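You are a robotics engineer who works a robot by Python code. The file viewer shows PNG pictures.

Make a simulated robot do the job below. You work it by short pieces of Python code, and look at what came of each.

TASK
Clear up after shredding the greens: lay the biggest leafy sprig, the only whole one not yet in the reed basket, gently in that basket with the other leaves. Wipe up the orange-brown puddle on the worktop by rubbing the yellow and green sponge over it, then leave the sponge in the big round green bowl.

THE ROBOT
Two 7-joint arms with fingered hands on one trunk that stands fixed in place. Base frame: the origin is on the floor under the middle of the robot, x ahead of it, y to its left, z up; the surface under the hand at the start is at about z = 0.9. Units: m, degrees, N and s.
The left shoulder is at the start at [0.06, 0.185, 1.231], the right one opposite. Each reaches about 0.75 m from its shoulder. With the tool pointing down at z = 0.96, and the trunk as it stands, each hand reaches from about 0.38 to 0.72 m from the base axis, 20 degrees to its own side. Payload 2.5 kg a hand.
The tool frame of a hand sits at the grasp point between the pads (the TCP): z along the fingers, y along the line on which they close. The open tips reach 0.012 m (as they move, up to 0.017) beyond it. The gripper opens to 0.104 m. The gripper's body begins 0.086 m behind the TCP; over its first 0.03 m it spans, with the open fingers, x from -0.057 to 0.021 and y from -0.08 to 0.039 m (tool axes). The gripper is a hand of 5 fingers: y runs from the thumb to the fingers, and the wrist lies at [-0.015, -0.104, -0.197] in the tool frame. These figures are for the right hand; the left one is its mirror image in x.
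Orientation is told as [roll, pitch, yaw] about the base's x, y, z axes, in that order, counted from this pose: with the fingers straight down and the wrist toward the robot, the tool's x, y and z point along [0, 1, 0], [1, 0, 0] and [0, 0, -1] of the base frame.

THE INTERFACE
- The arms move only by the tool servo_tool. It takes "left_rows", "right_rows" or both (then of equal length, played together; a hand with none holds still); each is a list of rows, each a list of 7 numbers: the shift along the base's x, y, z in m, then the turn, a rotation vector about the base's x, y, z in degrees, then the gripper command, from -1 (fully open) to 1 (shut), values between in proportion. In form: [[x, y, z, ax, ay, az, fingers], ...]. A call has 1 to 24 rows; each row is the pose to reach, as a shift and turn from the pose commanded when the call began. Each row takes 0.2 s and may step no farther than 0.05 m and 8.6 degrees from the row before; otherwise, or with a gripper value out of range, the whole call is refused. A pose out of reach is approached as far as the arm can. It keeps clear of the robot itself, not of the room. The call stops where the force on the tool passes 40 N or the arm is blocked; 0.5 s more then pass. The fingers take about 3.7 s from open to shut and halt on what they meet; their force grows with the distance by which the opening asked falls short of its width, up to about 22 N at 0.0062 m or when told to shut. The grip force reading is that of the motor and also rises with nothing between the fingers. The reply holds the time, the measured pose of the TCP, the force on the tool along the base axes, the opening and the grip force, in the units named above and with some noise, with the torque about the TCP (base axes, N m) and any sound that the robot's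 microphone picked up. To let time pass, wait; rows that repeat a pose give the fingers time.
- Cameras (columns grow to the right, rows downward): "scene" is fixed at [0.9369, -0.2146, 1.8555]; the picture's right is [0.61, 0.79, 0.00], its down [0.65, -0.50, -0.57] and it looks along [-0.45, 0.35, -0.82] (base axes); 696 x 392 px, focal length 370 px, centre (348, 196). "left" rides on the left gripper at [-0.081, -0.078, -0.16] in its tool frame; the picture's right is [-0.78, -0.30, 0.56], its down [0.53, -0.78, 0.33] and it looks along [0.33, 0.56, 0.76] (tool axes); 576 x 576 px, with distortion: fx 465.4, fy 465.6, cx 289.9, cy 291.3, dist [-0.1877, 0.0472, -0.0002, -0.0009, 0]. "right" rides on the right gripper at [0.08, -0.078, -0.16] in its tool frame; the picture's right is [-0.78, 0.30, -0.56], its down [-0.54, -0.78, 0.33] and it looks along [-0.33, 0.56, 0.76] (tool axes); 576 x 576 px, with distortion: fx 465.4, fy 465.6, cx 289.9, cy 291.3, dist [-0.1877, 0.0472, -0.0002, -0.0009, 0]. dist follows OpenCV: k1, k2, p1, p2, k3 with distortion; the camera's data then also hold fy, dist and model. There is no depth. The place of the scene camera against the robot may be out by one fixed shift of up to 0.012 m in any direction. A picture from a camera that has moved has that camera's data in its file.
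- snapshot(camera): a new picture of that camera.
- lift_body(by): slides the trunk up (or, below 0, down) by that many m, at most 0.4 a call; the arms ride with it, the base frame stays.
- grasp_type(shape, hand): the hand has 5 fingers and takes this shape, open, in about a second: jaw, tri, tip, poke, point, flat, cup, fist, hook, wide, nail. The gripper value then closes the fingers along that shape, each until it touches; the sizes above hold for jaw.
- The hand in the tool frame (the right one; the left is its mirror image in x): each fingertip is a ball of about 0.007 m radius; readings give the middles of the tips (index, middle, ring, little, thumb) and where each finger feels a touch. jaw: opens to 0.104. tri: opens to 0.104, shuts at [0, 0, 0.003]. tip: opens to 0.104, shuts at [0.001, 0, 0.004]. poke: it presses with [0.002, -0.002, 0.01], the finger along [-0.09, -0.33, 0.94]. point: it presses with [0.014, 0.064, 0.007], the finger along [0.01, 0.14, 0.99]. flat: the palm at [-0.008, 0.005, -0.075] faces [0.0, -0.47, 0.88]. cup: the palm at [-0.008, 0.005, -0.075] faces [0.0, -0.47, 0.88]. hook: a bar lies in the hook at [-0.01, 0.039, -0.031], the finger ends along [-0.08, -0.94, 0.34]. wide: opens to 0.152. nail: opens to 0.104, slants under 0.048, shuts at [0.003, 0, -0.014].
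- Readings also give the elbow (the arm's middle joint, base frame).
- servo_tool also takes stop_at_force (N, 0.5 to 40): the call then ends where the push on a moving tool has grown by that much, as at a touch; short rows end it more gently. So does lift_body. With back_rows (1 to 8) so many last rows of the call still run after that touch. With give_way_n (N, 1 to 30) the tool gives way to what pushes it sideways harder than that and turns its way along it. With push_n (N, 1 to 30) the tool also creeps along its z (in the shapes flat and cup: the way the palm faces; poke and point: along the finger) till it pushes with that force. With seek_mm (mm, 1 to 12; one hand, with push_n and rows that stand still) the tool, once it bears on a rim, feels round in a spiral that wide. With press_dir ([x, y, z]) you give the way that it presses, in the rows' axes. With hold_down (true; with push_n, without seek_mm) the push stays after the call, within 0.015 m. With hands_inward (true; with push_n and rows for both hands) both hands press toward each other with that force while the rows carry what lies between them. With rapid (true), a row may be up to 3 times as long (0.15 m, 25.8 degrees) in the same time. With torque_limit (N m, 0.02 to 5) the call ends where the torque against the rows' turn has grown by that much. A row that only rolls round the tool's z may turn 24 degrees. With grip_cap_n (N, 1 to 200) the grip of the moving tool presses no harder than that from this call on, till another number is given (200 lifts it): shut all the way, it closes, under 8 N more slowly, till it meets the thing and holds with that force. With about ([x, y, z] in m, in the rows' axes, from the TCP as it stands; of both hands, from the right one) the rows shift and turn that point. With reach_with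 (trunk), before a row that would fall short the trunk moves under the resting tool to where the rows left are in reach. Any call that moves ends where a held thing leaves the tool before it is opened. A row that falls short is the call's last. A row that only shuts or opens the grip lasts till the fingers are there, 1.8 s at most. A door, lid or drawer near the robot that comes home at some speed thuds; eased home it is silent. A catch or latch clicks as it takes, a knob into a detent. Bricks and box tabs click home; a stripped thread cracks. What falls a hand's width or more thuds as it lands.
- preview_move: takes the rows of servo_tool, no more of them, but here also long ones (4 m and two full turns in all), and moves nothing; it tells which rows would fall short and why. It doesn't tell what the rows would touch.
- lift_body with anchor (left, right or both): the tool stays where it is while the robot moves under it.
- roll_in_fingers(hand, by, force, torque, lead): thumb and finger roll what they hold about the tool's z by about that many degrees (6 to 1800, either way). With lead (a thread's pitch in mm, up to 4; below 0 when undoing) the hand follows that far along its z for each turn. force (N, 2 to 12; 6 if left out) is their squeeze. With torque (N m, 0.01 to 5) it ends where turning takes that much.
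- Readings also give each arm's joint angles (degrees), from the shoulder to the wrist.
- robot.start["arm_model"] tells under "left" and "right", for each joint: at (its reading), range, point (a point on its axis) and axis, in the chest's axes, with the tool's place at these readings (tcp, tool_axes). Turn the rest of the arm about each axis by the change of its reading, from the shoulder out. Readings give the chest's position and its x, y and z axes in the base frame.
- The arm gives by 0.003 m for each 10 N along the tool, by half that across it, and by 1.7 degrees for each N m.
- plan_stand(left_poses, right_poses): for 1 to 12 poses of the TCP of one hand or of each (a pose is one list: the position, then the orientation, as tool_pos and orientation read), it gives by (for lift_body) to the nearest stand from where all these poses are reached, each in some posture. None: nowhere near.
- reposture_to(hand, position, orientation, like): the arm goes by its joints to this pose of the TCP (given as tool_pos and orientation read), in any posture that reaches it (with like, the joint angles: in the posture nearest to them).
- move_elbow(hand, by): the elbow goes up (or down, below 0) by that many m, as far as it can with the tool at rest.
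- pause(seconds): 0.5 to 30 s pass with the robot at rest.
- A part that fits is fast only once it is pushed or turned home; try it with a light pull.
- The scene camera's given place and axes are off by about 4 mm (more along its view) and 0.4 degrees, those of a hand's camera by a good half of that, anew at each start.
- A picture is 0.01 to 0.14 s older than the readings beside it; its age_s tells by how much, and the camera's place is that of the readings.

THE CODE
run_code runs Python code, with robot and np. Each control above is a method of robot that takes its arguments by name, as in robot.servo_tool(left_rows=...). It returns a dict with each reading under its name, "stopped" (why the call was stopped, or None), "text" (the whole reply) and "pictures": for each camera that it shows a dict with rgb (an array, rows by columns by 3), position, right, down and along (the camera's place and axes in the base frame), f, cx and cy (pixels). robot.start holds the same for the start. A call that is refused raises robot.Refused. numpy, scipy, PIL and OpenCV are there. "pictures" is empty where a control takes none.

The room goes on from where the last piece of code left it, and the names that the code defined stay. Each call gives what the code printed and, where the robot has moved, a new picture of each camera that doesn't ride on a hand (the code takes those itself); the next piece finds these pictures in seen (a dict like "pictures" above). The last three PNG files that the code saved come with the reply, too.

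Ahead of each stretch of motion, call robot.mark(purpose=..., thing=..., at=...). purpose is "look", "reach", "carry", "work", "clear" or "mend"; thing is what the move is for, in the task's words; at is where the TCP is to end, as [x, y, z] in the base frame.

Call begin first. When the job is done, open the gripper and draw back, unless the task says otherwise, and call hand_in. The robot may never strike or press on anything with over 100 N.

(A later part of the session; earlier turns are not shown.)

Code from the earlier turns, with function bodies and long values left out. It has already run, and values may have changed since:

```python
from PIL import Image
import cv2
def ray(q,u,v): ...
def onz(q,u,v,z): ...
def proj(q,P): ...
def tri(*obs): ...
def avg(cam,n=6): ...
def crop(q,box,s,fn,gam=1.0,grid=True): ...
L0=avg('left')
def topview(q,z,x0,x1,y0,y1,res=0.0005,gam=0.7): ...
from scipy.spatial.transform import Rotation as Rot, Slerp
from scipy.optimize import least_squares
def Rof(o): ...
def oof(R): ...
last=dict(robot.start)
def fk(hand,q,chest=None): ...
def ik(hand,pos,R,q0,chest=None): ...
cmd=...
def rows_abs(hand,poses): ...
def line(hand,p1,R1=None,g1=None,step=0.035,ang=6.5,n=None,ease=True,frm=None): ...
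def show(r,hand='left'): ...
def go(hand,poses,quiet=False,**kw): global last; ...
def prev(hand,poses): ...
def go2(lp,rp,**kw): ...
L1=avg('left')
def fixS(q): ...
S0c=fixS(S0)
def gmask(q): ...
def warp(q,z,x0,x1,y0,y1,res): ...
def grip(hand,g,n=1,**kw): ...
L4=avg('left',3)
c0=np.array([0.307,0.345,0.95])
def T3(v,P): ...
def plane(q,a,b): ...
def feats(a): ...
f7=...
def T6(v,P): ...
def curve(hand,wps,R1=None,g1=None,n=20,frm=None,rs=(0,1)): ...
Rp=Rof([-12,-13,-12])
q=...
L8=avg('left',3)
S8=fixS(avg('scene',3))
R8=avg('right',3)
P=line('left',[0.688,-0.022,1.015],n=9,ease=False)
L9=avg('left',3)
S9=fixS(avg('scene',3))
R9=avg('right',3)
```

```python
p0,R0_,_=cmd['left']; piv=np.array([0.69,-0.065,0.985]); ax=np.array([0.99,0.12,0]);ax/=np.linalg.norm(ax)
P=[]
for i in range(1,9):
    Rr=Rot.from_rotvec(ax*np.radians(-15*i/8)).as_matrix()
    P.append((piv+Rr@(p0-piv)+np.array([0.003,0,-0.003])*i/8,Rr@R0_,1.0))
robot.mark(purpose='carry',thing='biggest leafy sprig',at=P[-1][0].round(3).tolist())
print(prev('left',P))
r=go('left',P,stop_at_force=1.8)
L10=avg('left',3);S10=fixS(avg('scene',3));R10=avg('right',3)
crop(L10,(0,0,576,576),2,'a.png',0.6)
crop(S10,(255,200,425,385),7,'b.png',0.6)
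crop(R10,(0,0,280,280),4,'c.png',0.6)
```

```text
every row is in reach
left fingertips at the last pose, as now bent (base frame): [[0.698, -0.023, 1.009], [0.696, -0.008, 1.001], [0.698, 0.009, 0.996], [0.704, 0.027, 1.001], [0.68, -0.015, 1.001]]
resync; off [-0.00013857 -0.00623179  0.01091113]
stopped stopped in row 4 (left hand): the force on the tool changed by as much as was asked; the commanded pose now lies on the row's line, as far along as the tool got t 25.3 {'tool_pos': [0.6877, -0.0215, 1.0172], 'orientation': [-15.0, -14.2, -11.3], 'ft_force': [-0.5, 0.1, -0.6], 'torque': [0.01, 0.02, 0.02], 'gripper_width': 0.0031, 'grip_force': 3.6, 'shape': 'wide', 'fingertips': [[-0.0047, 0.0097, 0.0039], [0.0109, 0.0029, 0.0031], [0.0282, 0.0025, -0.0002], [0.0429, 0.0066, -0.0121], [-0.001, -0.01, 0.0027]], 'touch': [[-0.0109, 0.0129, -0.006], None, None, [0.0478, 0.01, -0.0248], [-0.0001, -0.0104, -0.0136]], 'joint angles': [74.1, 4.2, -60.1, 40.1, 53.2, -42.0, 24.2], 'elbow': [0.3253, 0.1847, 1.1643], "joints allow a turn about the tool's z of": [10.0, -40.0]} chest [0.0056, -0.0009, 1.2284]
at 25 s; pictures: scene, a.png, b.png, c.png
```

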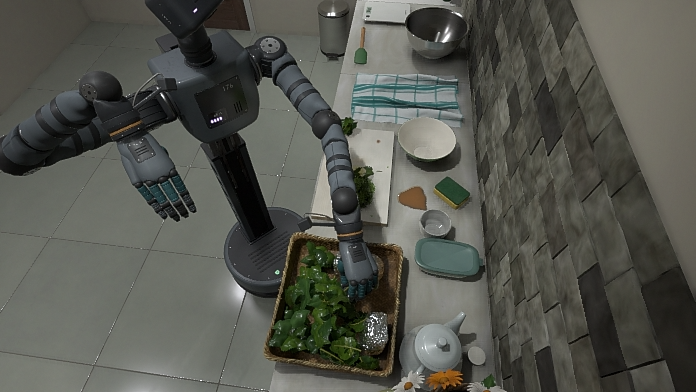

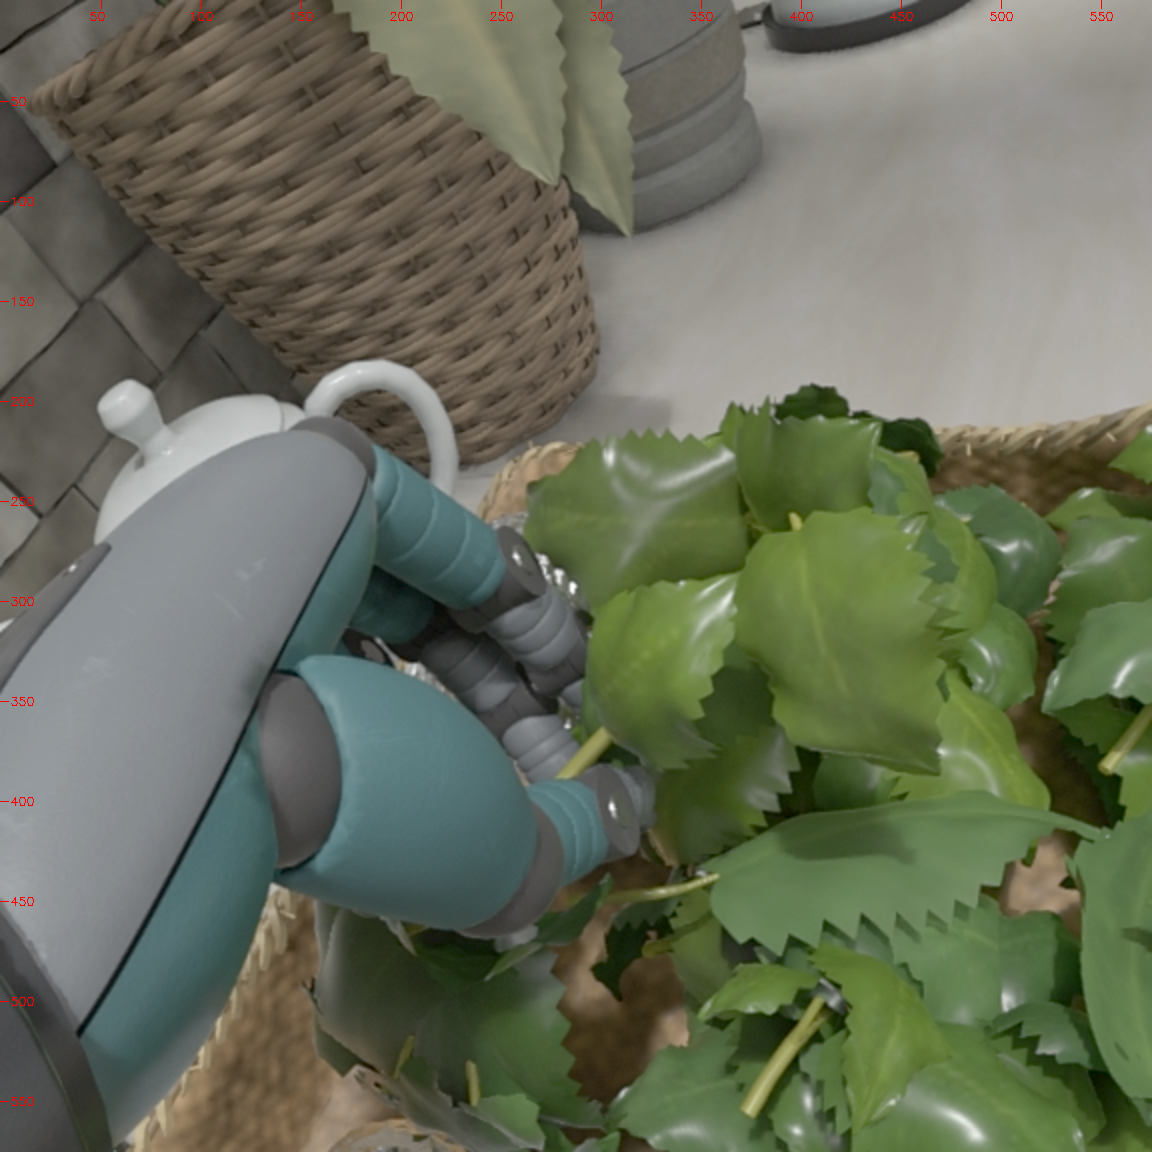

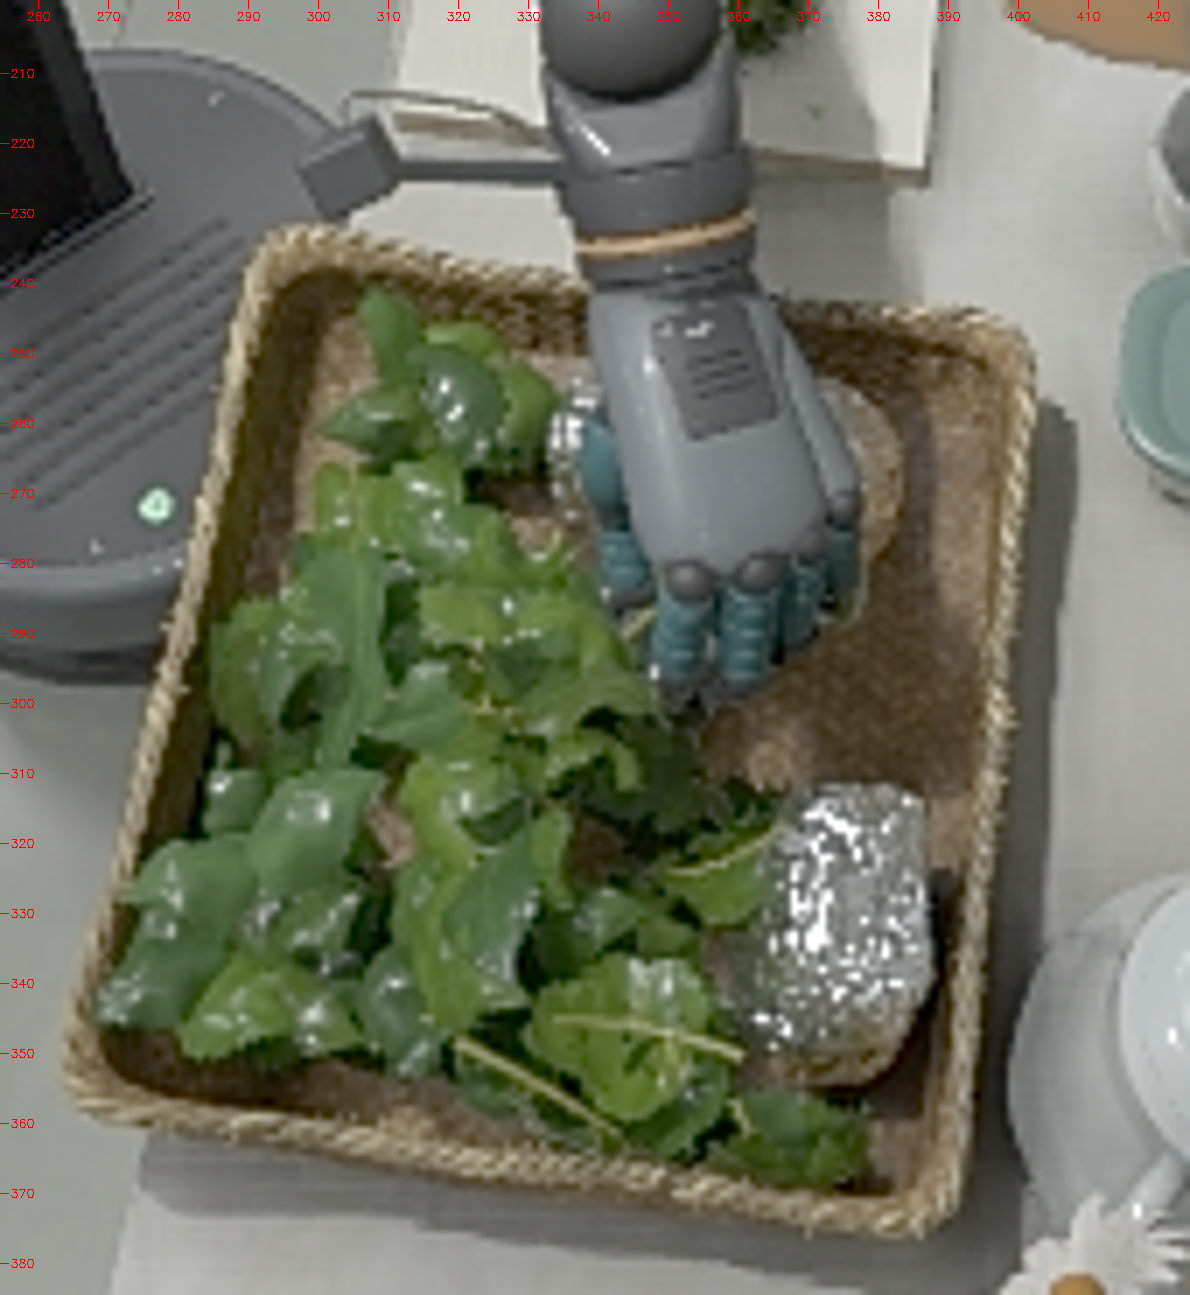

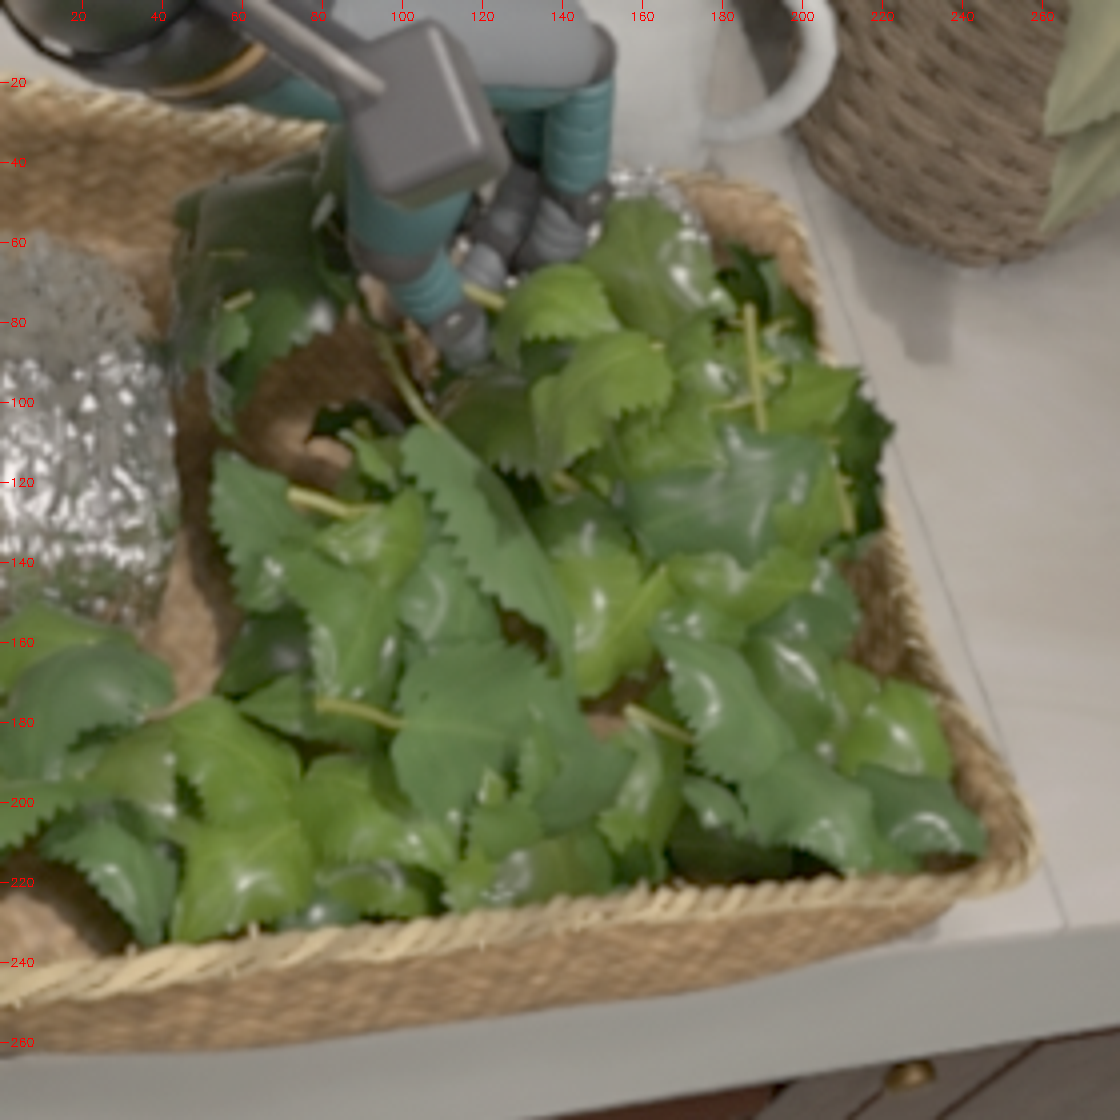

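```python
f10={'Cpet':(397.5,259),'Cnear':(470,387),'stemC':(304,366),'Bsmall':(305.5,436),'Bstem2':(238,552),'Bstem2t':(235.5,531),'Bstem1t':(205,519),'Bstem1':(198,538),'Cfar':(263,241)}
r10={'Cpet':(164.5,86),'Bstem2':(55.5,76.5),'Bstem2t':(62,73.5),'stemC':(125,75.5)}
s=least_squares(lambda v:np.concatenate([proj(L10,T6(v,f7[k][0]))-u for k,u in f10.items()]+[proj(R10,T6(v,f7[k][0]))-u for k,u in r10.items()]),np.array([0.37,-0.36,0.06,-0.3,-0.3,0.1]),loss='soft_l1')
v10=s.x;print(v10[:3]+c0,np.degrees(v10[3:]),s.fun.round(1))
for nm,P_ in [('Blow',(0.2586,0.3888,0.9482)),('Bfoot1',(0.275,0.405,0.915)),('Bfoot2',(0.325,0.435,0.915)),('Cfoot',(0.315,0.31,0.915)),('Cfoot2',(0.285,0.29,0.915)),('Cnear',(0.2631,0.2916,0.9519)),('Bsmall',(0.294,0.3474,0.9558))]:
    print(nm,T6(v10,P_).round(3),proj(R10,T6(v10,P_)).round())
crop(R10,(10,30,150,140),8,'a.png',0.45)
crop(R9,(10,30,150,140),8,'b.png',0.45)
```

```text
[ 0.67473113 -0.0137091   1.01607969] [-21.52977895 -11.33478333   5.4136963 ] [ 1.5  0.2  0.3 -0.7 -0.2 -0.8  0.4  1.9  0.9 -0.1 -0.8 -0.9  1.4 -2.2
 -0.3  0.4 -0.4  5.1 -0.7 -3.4 -1.6 -3.3 -1.4 -4.5 -0.5 -3.4]
Blow [0.625 0.02  0.99 ] [ 52. 100.]
Bfoot1 [0.648 0.025 0.956] [ 55. 105.]
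Bfoot2 [0.695 0.06  0.954] [54. 69.]
Cfoot [ 0.692 -0.058  0.999] [144. 103.]
Cfoot2 [ 0.664 -0.08   1.001] [149. 127.]
Cnear [ 0.634 -0.068  1.03 ] [135. 120.]
Bsmall [ 0.661 -0.011  1.018] [101.  82.]
at 25 s; pictures: a.png, b.png
```

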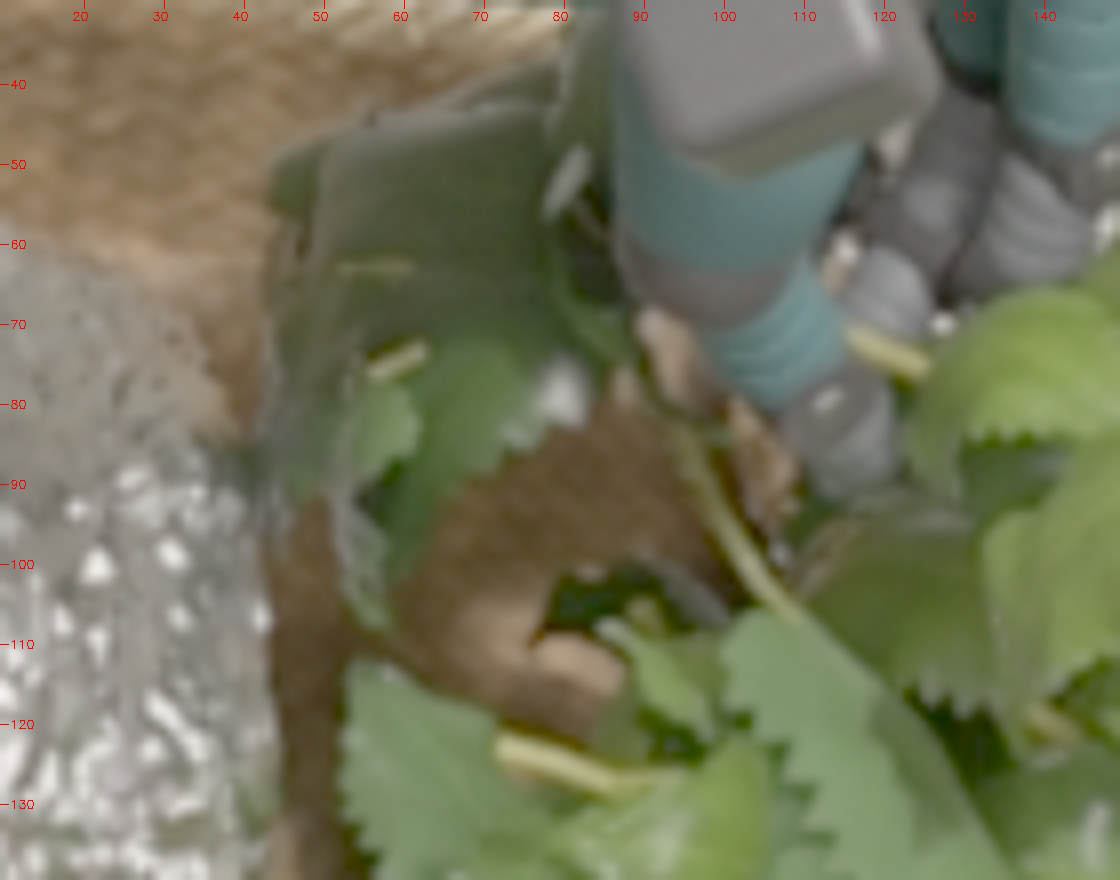

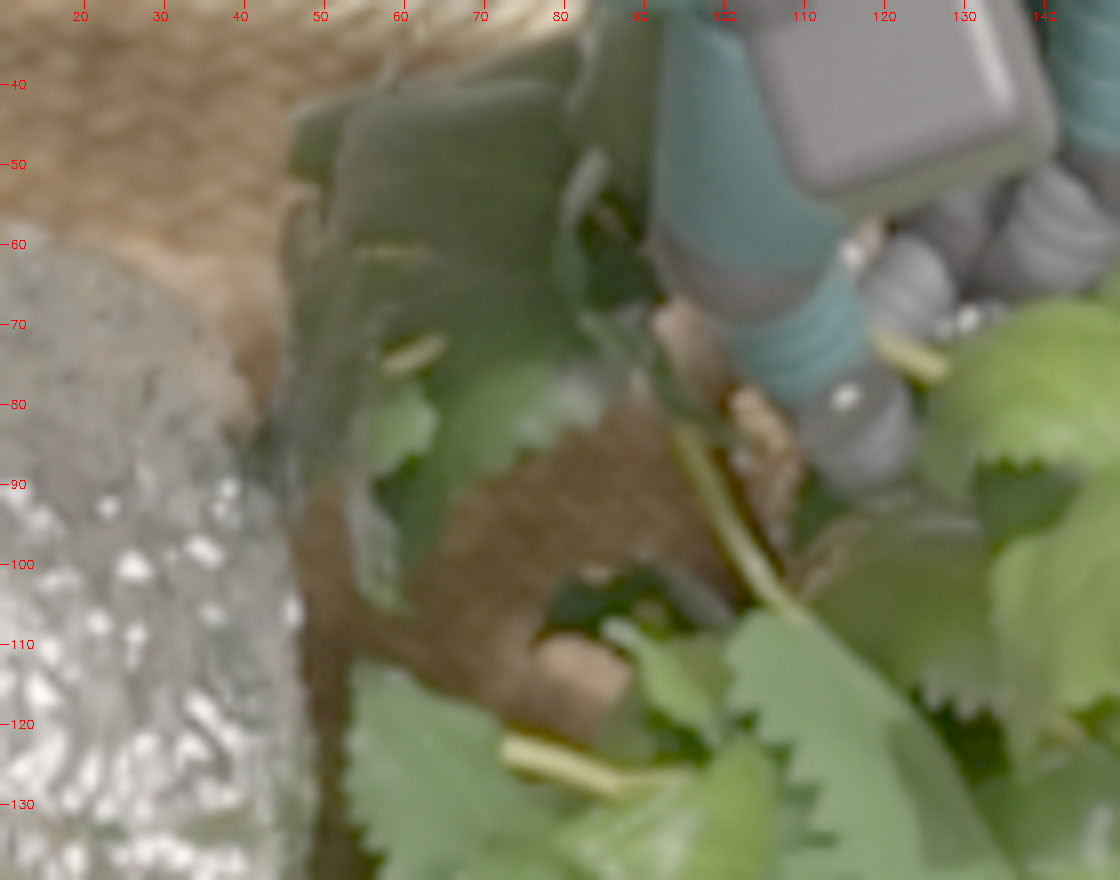

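```python
p0=cmd['left'][0]
P=line('left',p0+[0.005,-0.009,-0.017],n=6,ease=False)
robot.mark(purpose='carry',thing='biggest leafy sprig',at=P[-1][0].round(3).tolist())
print(prev('left',P))
r=go('left',P,stop_at_force=1.8)
L11=avg('left',3);S11=fixS(avg('scene',3));R11=avg('right',3)
crop(L11,(0,0,576,576),2,'a.png',0.6)
crop(S11,(255,200,425,385),7,'b.png',0.6)
crop(R11,(0,0,280,280),4,'c.png',0.6)
```

```text
every row is in reach
left fingertips at the last pose, as now bent (base frame): [[0.702, -0.038, 1.002], [0.699, -0.021, 0.997], [0.702, -0.004, 0.995], [0.708, 0.012, 1.004], [0.683, -0.03, 0.997]]
stopped None t 27.7 {'tool_pos': [0.6932, -0.0305, 1.0016], 'orientation': [-15.0, -14.3, -11.3], 'ft_force': [0.4, 0.3, 0.3], 'torque': [0.0, -0.01, 0.05], 'gripper_width': 0.003, 'grip_force': 3.3, 'shape': 'wide', 'fingertips': [[-0.0047, 0.0097, 0.0039], [0.0109, 0.0029, 0.0031], [0.0282, 0.0025, -0.0002], [0.0429, 0.0066, -0.0121], [-0.001, -0.01, 0.0027]], 'touch': [[-0.011, 0.0126, -0.0072], None, None, [0.0482, 0.0104, -0.0254], [-0.0003, -0.0102, -0.0132]], 'joint angles': [74.1, -0.2, -59.3, 31.7, 54.8, -38.2, 19.6], 'elbow': [0.3221, 0.1668, 1.1615], "joints allow a turn about the tool's z of": [0.0, -30.0]} chest [0.0057, -0.0009, 1.2284]
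at 28 s; pictures: scene, a.png, b.png, c.png
```

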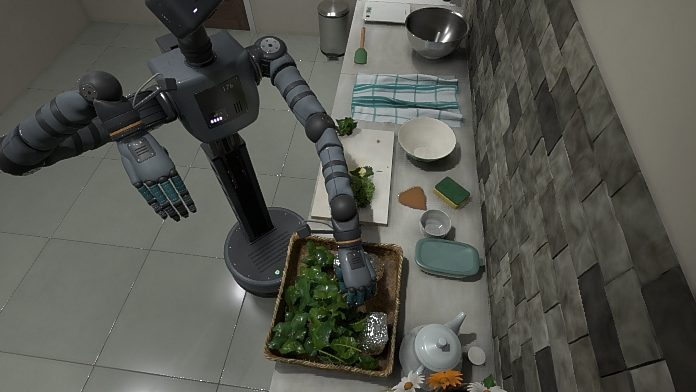

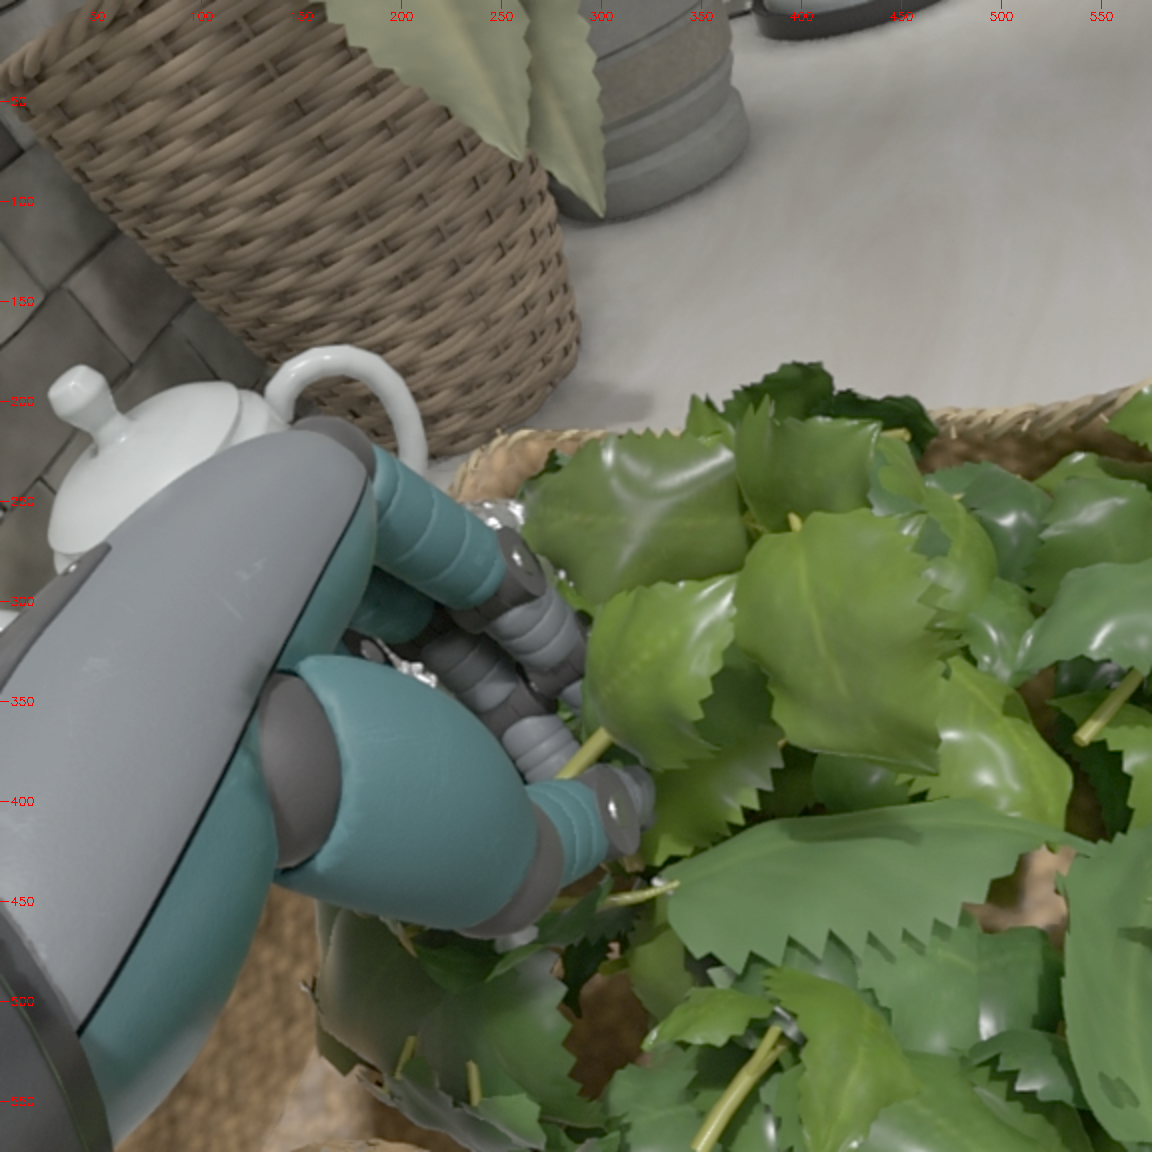

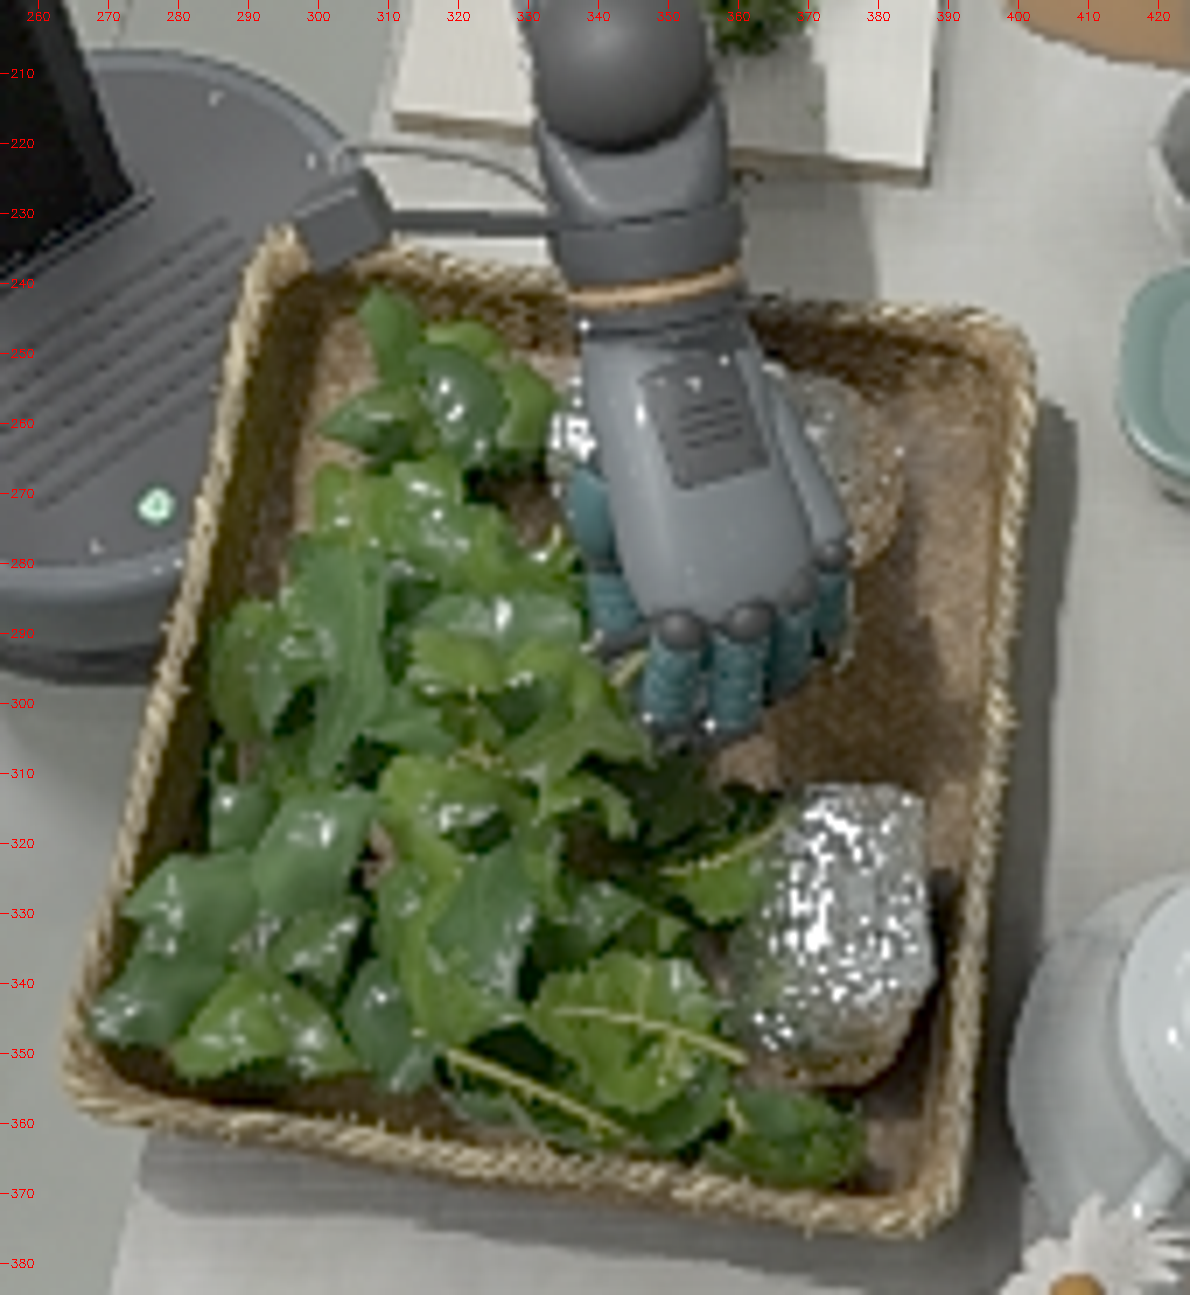

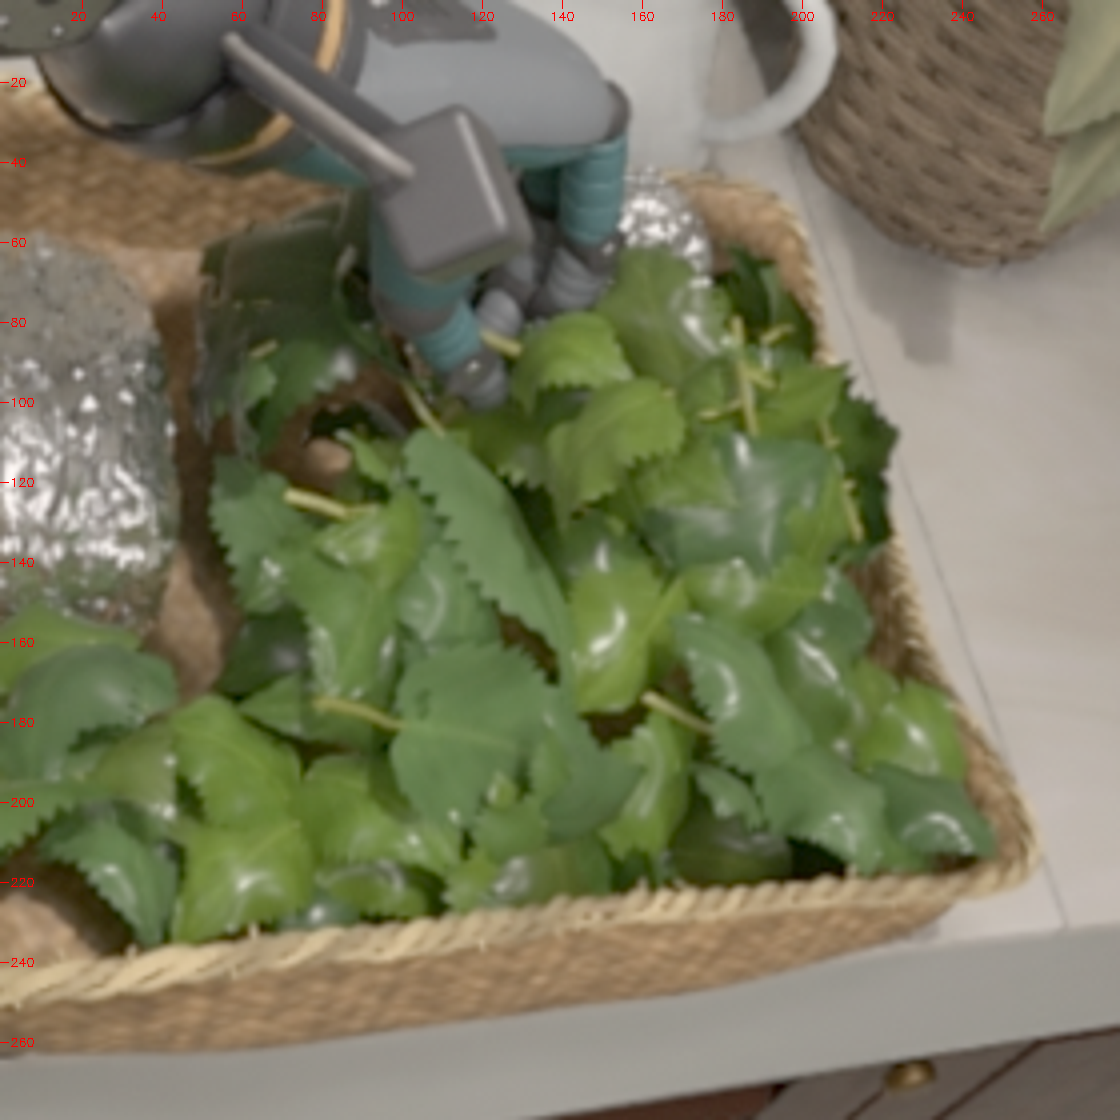

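```python
p0,R,_=cmd['left']
robot.mark(purpose='clear',thing='biggest leafy sprig',at=(p0+[-0.002,0.002,0.016]).round(3).tolist())
P=[(p0,R,0.68)]+[(p0+np.array([-0.002,0.002,0.016])*s,R,g) for s,g in [(0.15,0.55),(0.35,0.42),(0.55,0.29),(0.72,0.16),(0.88,0.05),(1,-0.05)]]
r=go('left',P)
L12=avg('left',3);S12=fixS(avg('scene',3));R12=avg('right',3)
crop(L12,(0,0,576,576),2,'a.png',0.6)
crop(S12,(255,200,425,385),7,'b.png',0.6)
crop(R12,(0,0,280,280),4,'c.png',0.6)
print([l for l in r['text'].split('\n') if 'sound' in l or 'heard' in l])
```

```text
stopped None t 30.6 {'tool_pos': [0.6908, -0.0273, 1.0173], 'orientation': [-15.0, -14.2, -11.3], 'ft_force': [0.2, 1.0, 0.8], 'torque': [0.01, 0.02, 0.0], 'gripper_width': 0.0789, 'grip_force': 0.0, 'shape': 'wide', 'fingertips': [[-0.0053, 0.0472, 0.0031], [0.0114, 0.0453, 0.0037], [0.0277, 0.0468, -0.0002], [0.0405, 0.0425, -0.0138], [0.0, -0.0473, 0.0029]], 'joint angles': [74.7, 2.0, -59.4, 36.7, 53.4, -41.2, 22.7], 'elbow': [0.3251, 0.1785, 1.1692], "joints allow a turn about the tool's z of": [10.0, -40.0]} chest [0.0057, -0.0009, 1.2284]
[]
at 31 s; pictures: scene, a.png, b.png, c.png
```

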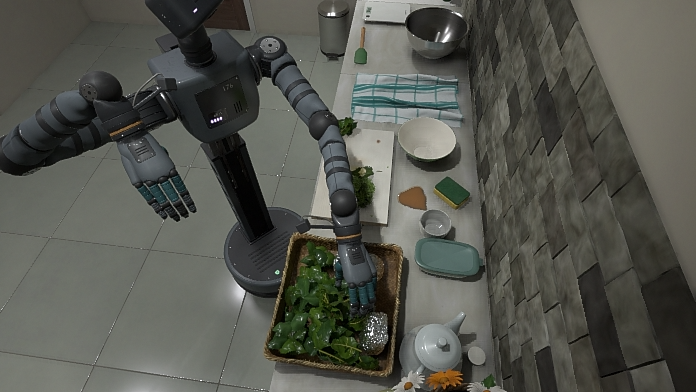

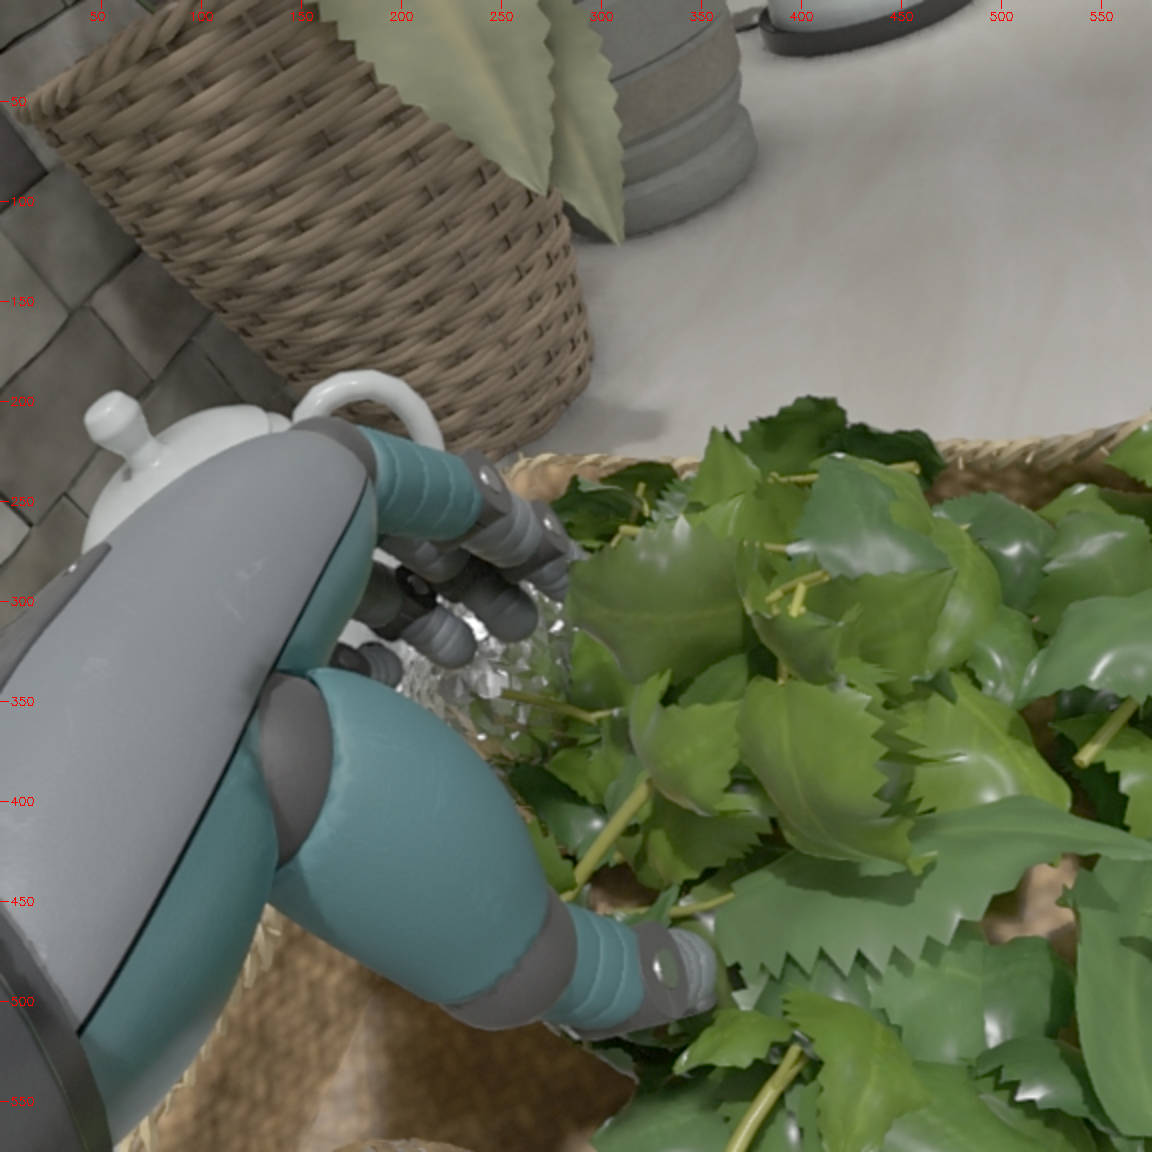

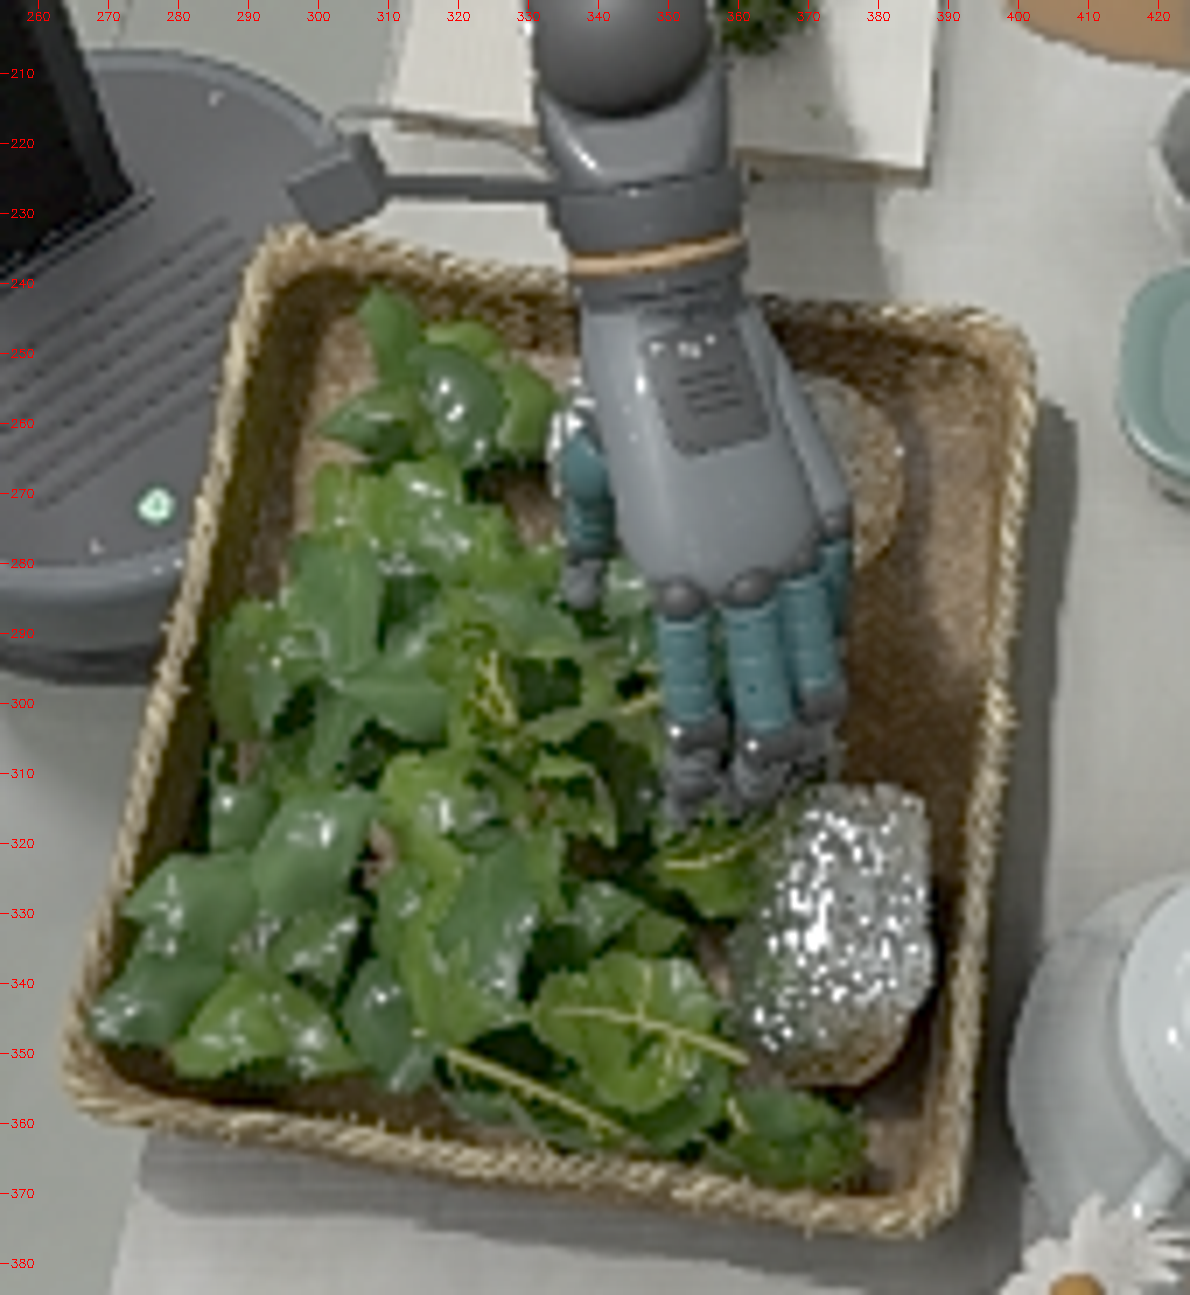

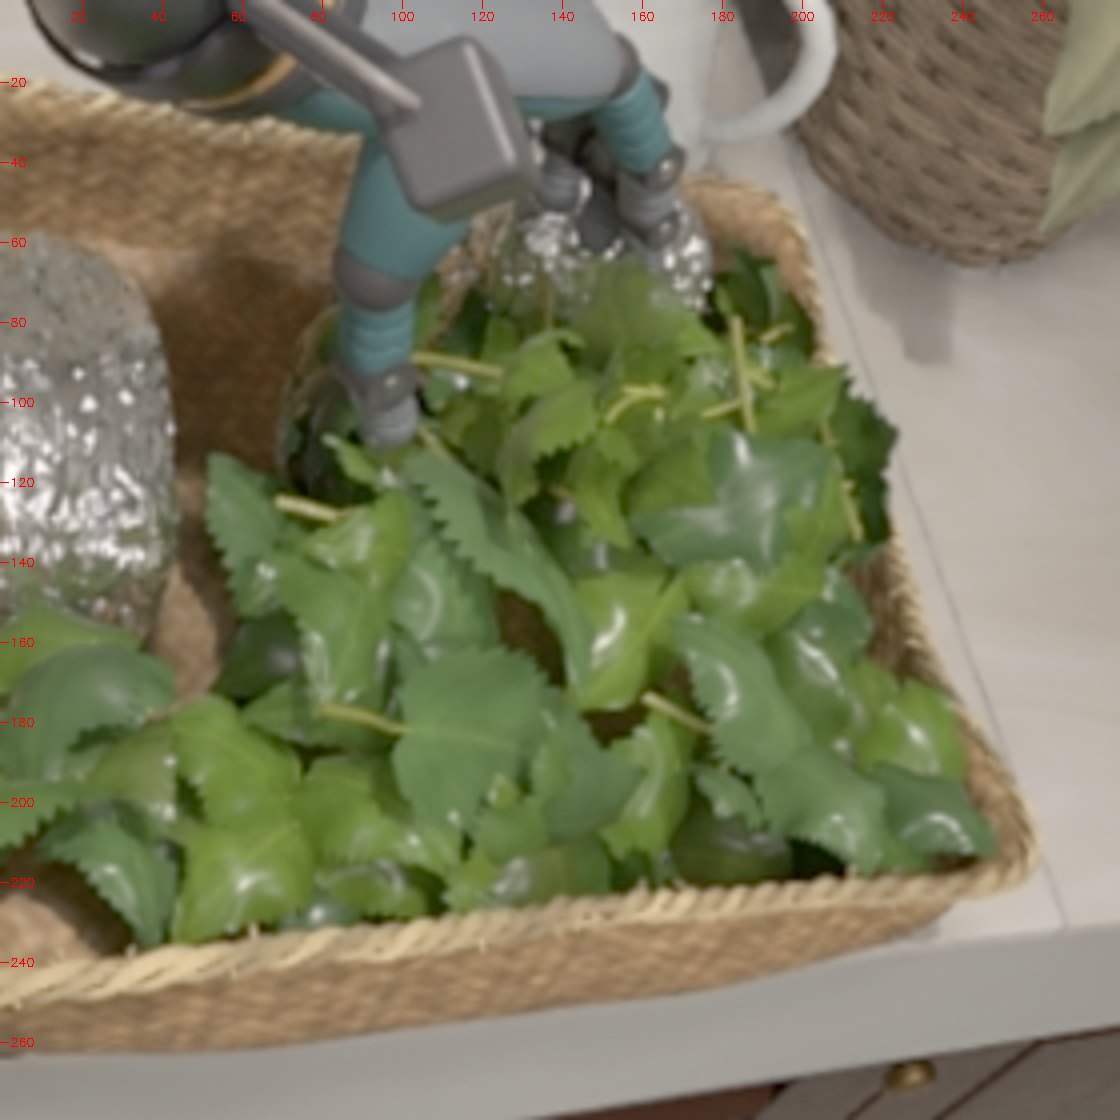

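```python
crop(L0,(280,195,460,305),7,'a.png',0.7)
crop(L4,(60,90,290,240),5,'b.png',0.7)
def pmask(q):
    h=cv2.cvtColor(q['rgb'],cv2.COLOR_RGB2HSV)
    return ((h[...,0]>5)&(h[...,0]<19)&(h[...,1]>85)).astype(np.uint8)
def pud(q,z):
    qq=dict(q);qq['rgb']=np.repeat(pmask(q)[...,None]*255,3,2).astype(np.uint8)
    a=warp(qq,z,0.46,0.62,0.28,0.425,0.001)[...,0]>128
    i,j=np.nonzero(a); return np.c_[0.62-i*.001,0.425-j*.001]
for z in (0.892,0.896,0.9,0.904):
    print(z,[pud(q,z).mean(0).round(4).tolist() for q in (S0c,L0,L1,L4)])
ims=[topview(q,0.897,0.30,0.75,0.2,0.68,0.0007,0.7) for q in (S0c,L0)]
Image.fromarray(np.hstack(ims)).save('c.png')
```

```text
0.892 [[0.5358, 0.3642], [0.5361, 0.3634], [0.5358, 0.3639], [0.5399, 0.3651]]
0.896 [[0.5374, 0.3618], [0.5336, 0.3629], [0.5323, 0.3629], [0.534, 0.3631]]
0.9 [[0.5391, 0.3594], [0.531, 0.3625], [0.529, 0.3618], [0.528, 0.361]]
0.904 [[0.5407, 0.3569], [0.5285, 0.3621], [0.5256, 0.3607], [0.5221, 0.359]]
at 31 s; pictures: a.png, b.png, c.png
```

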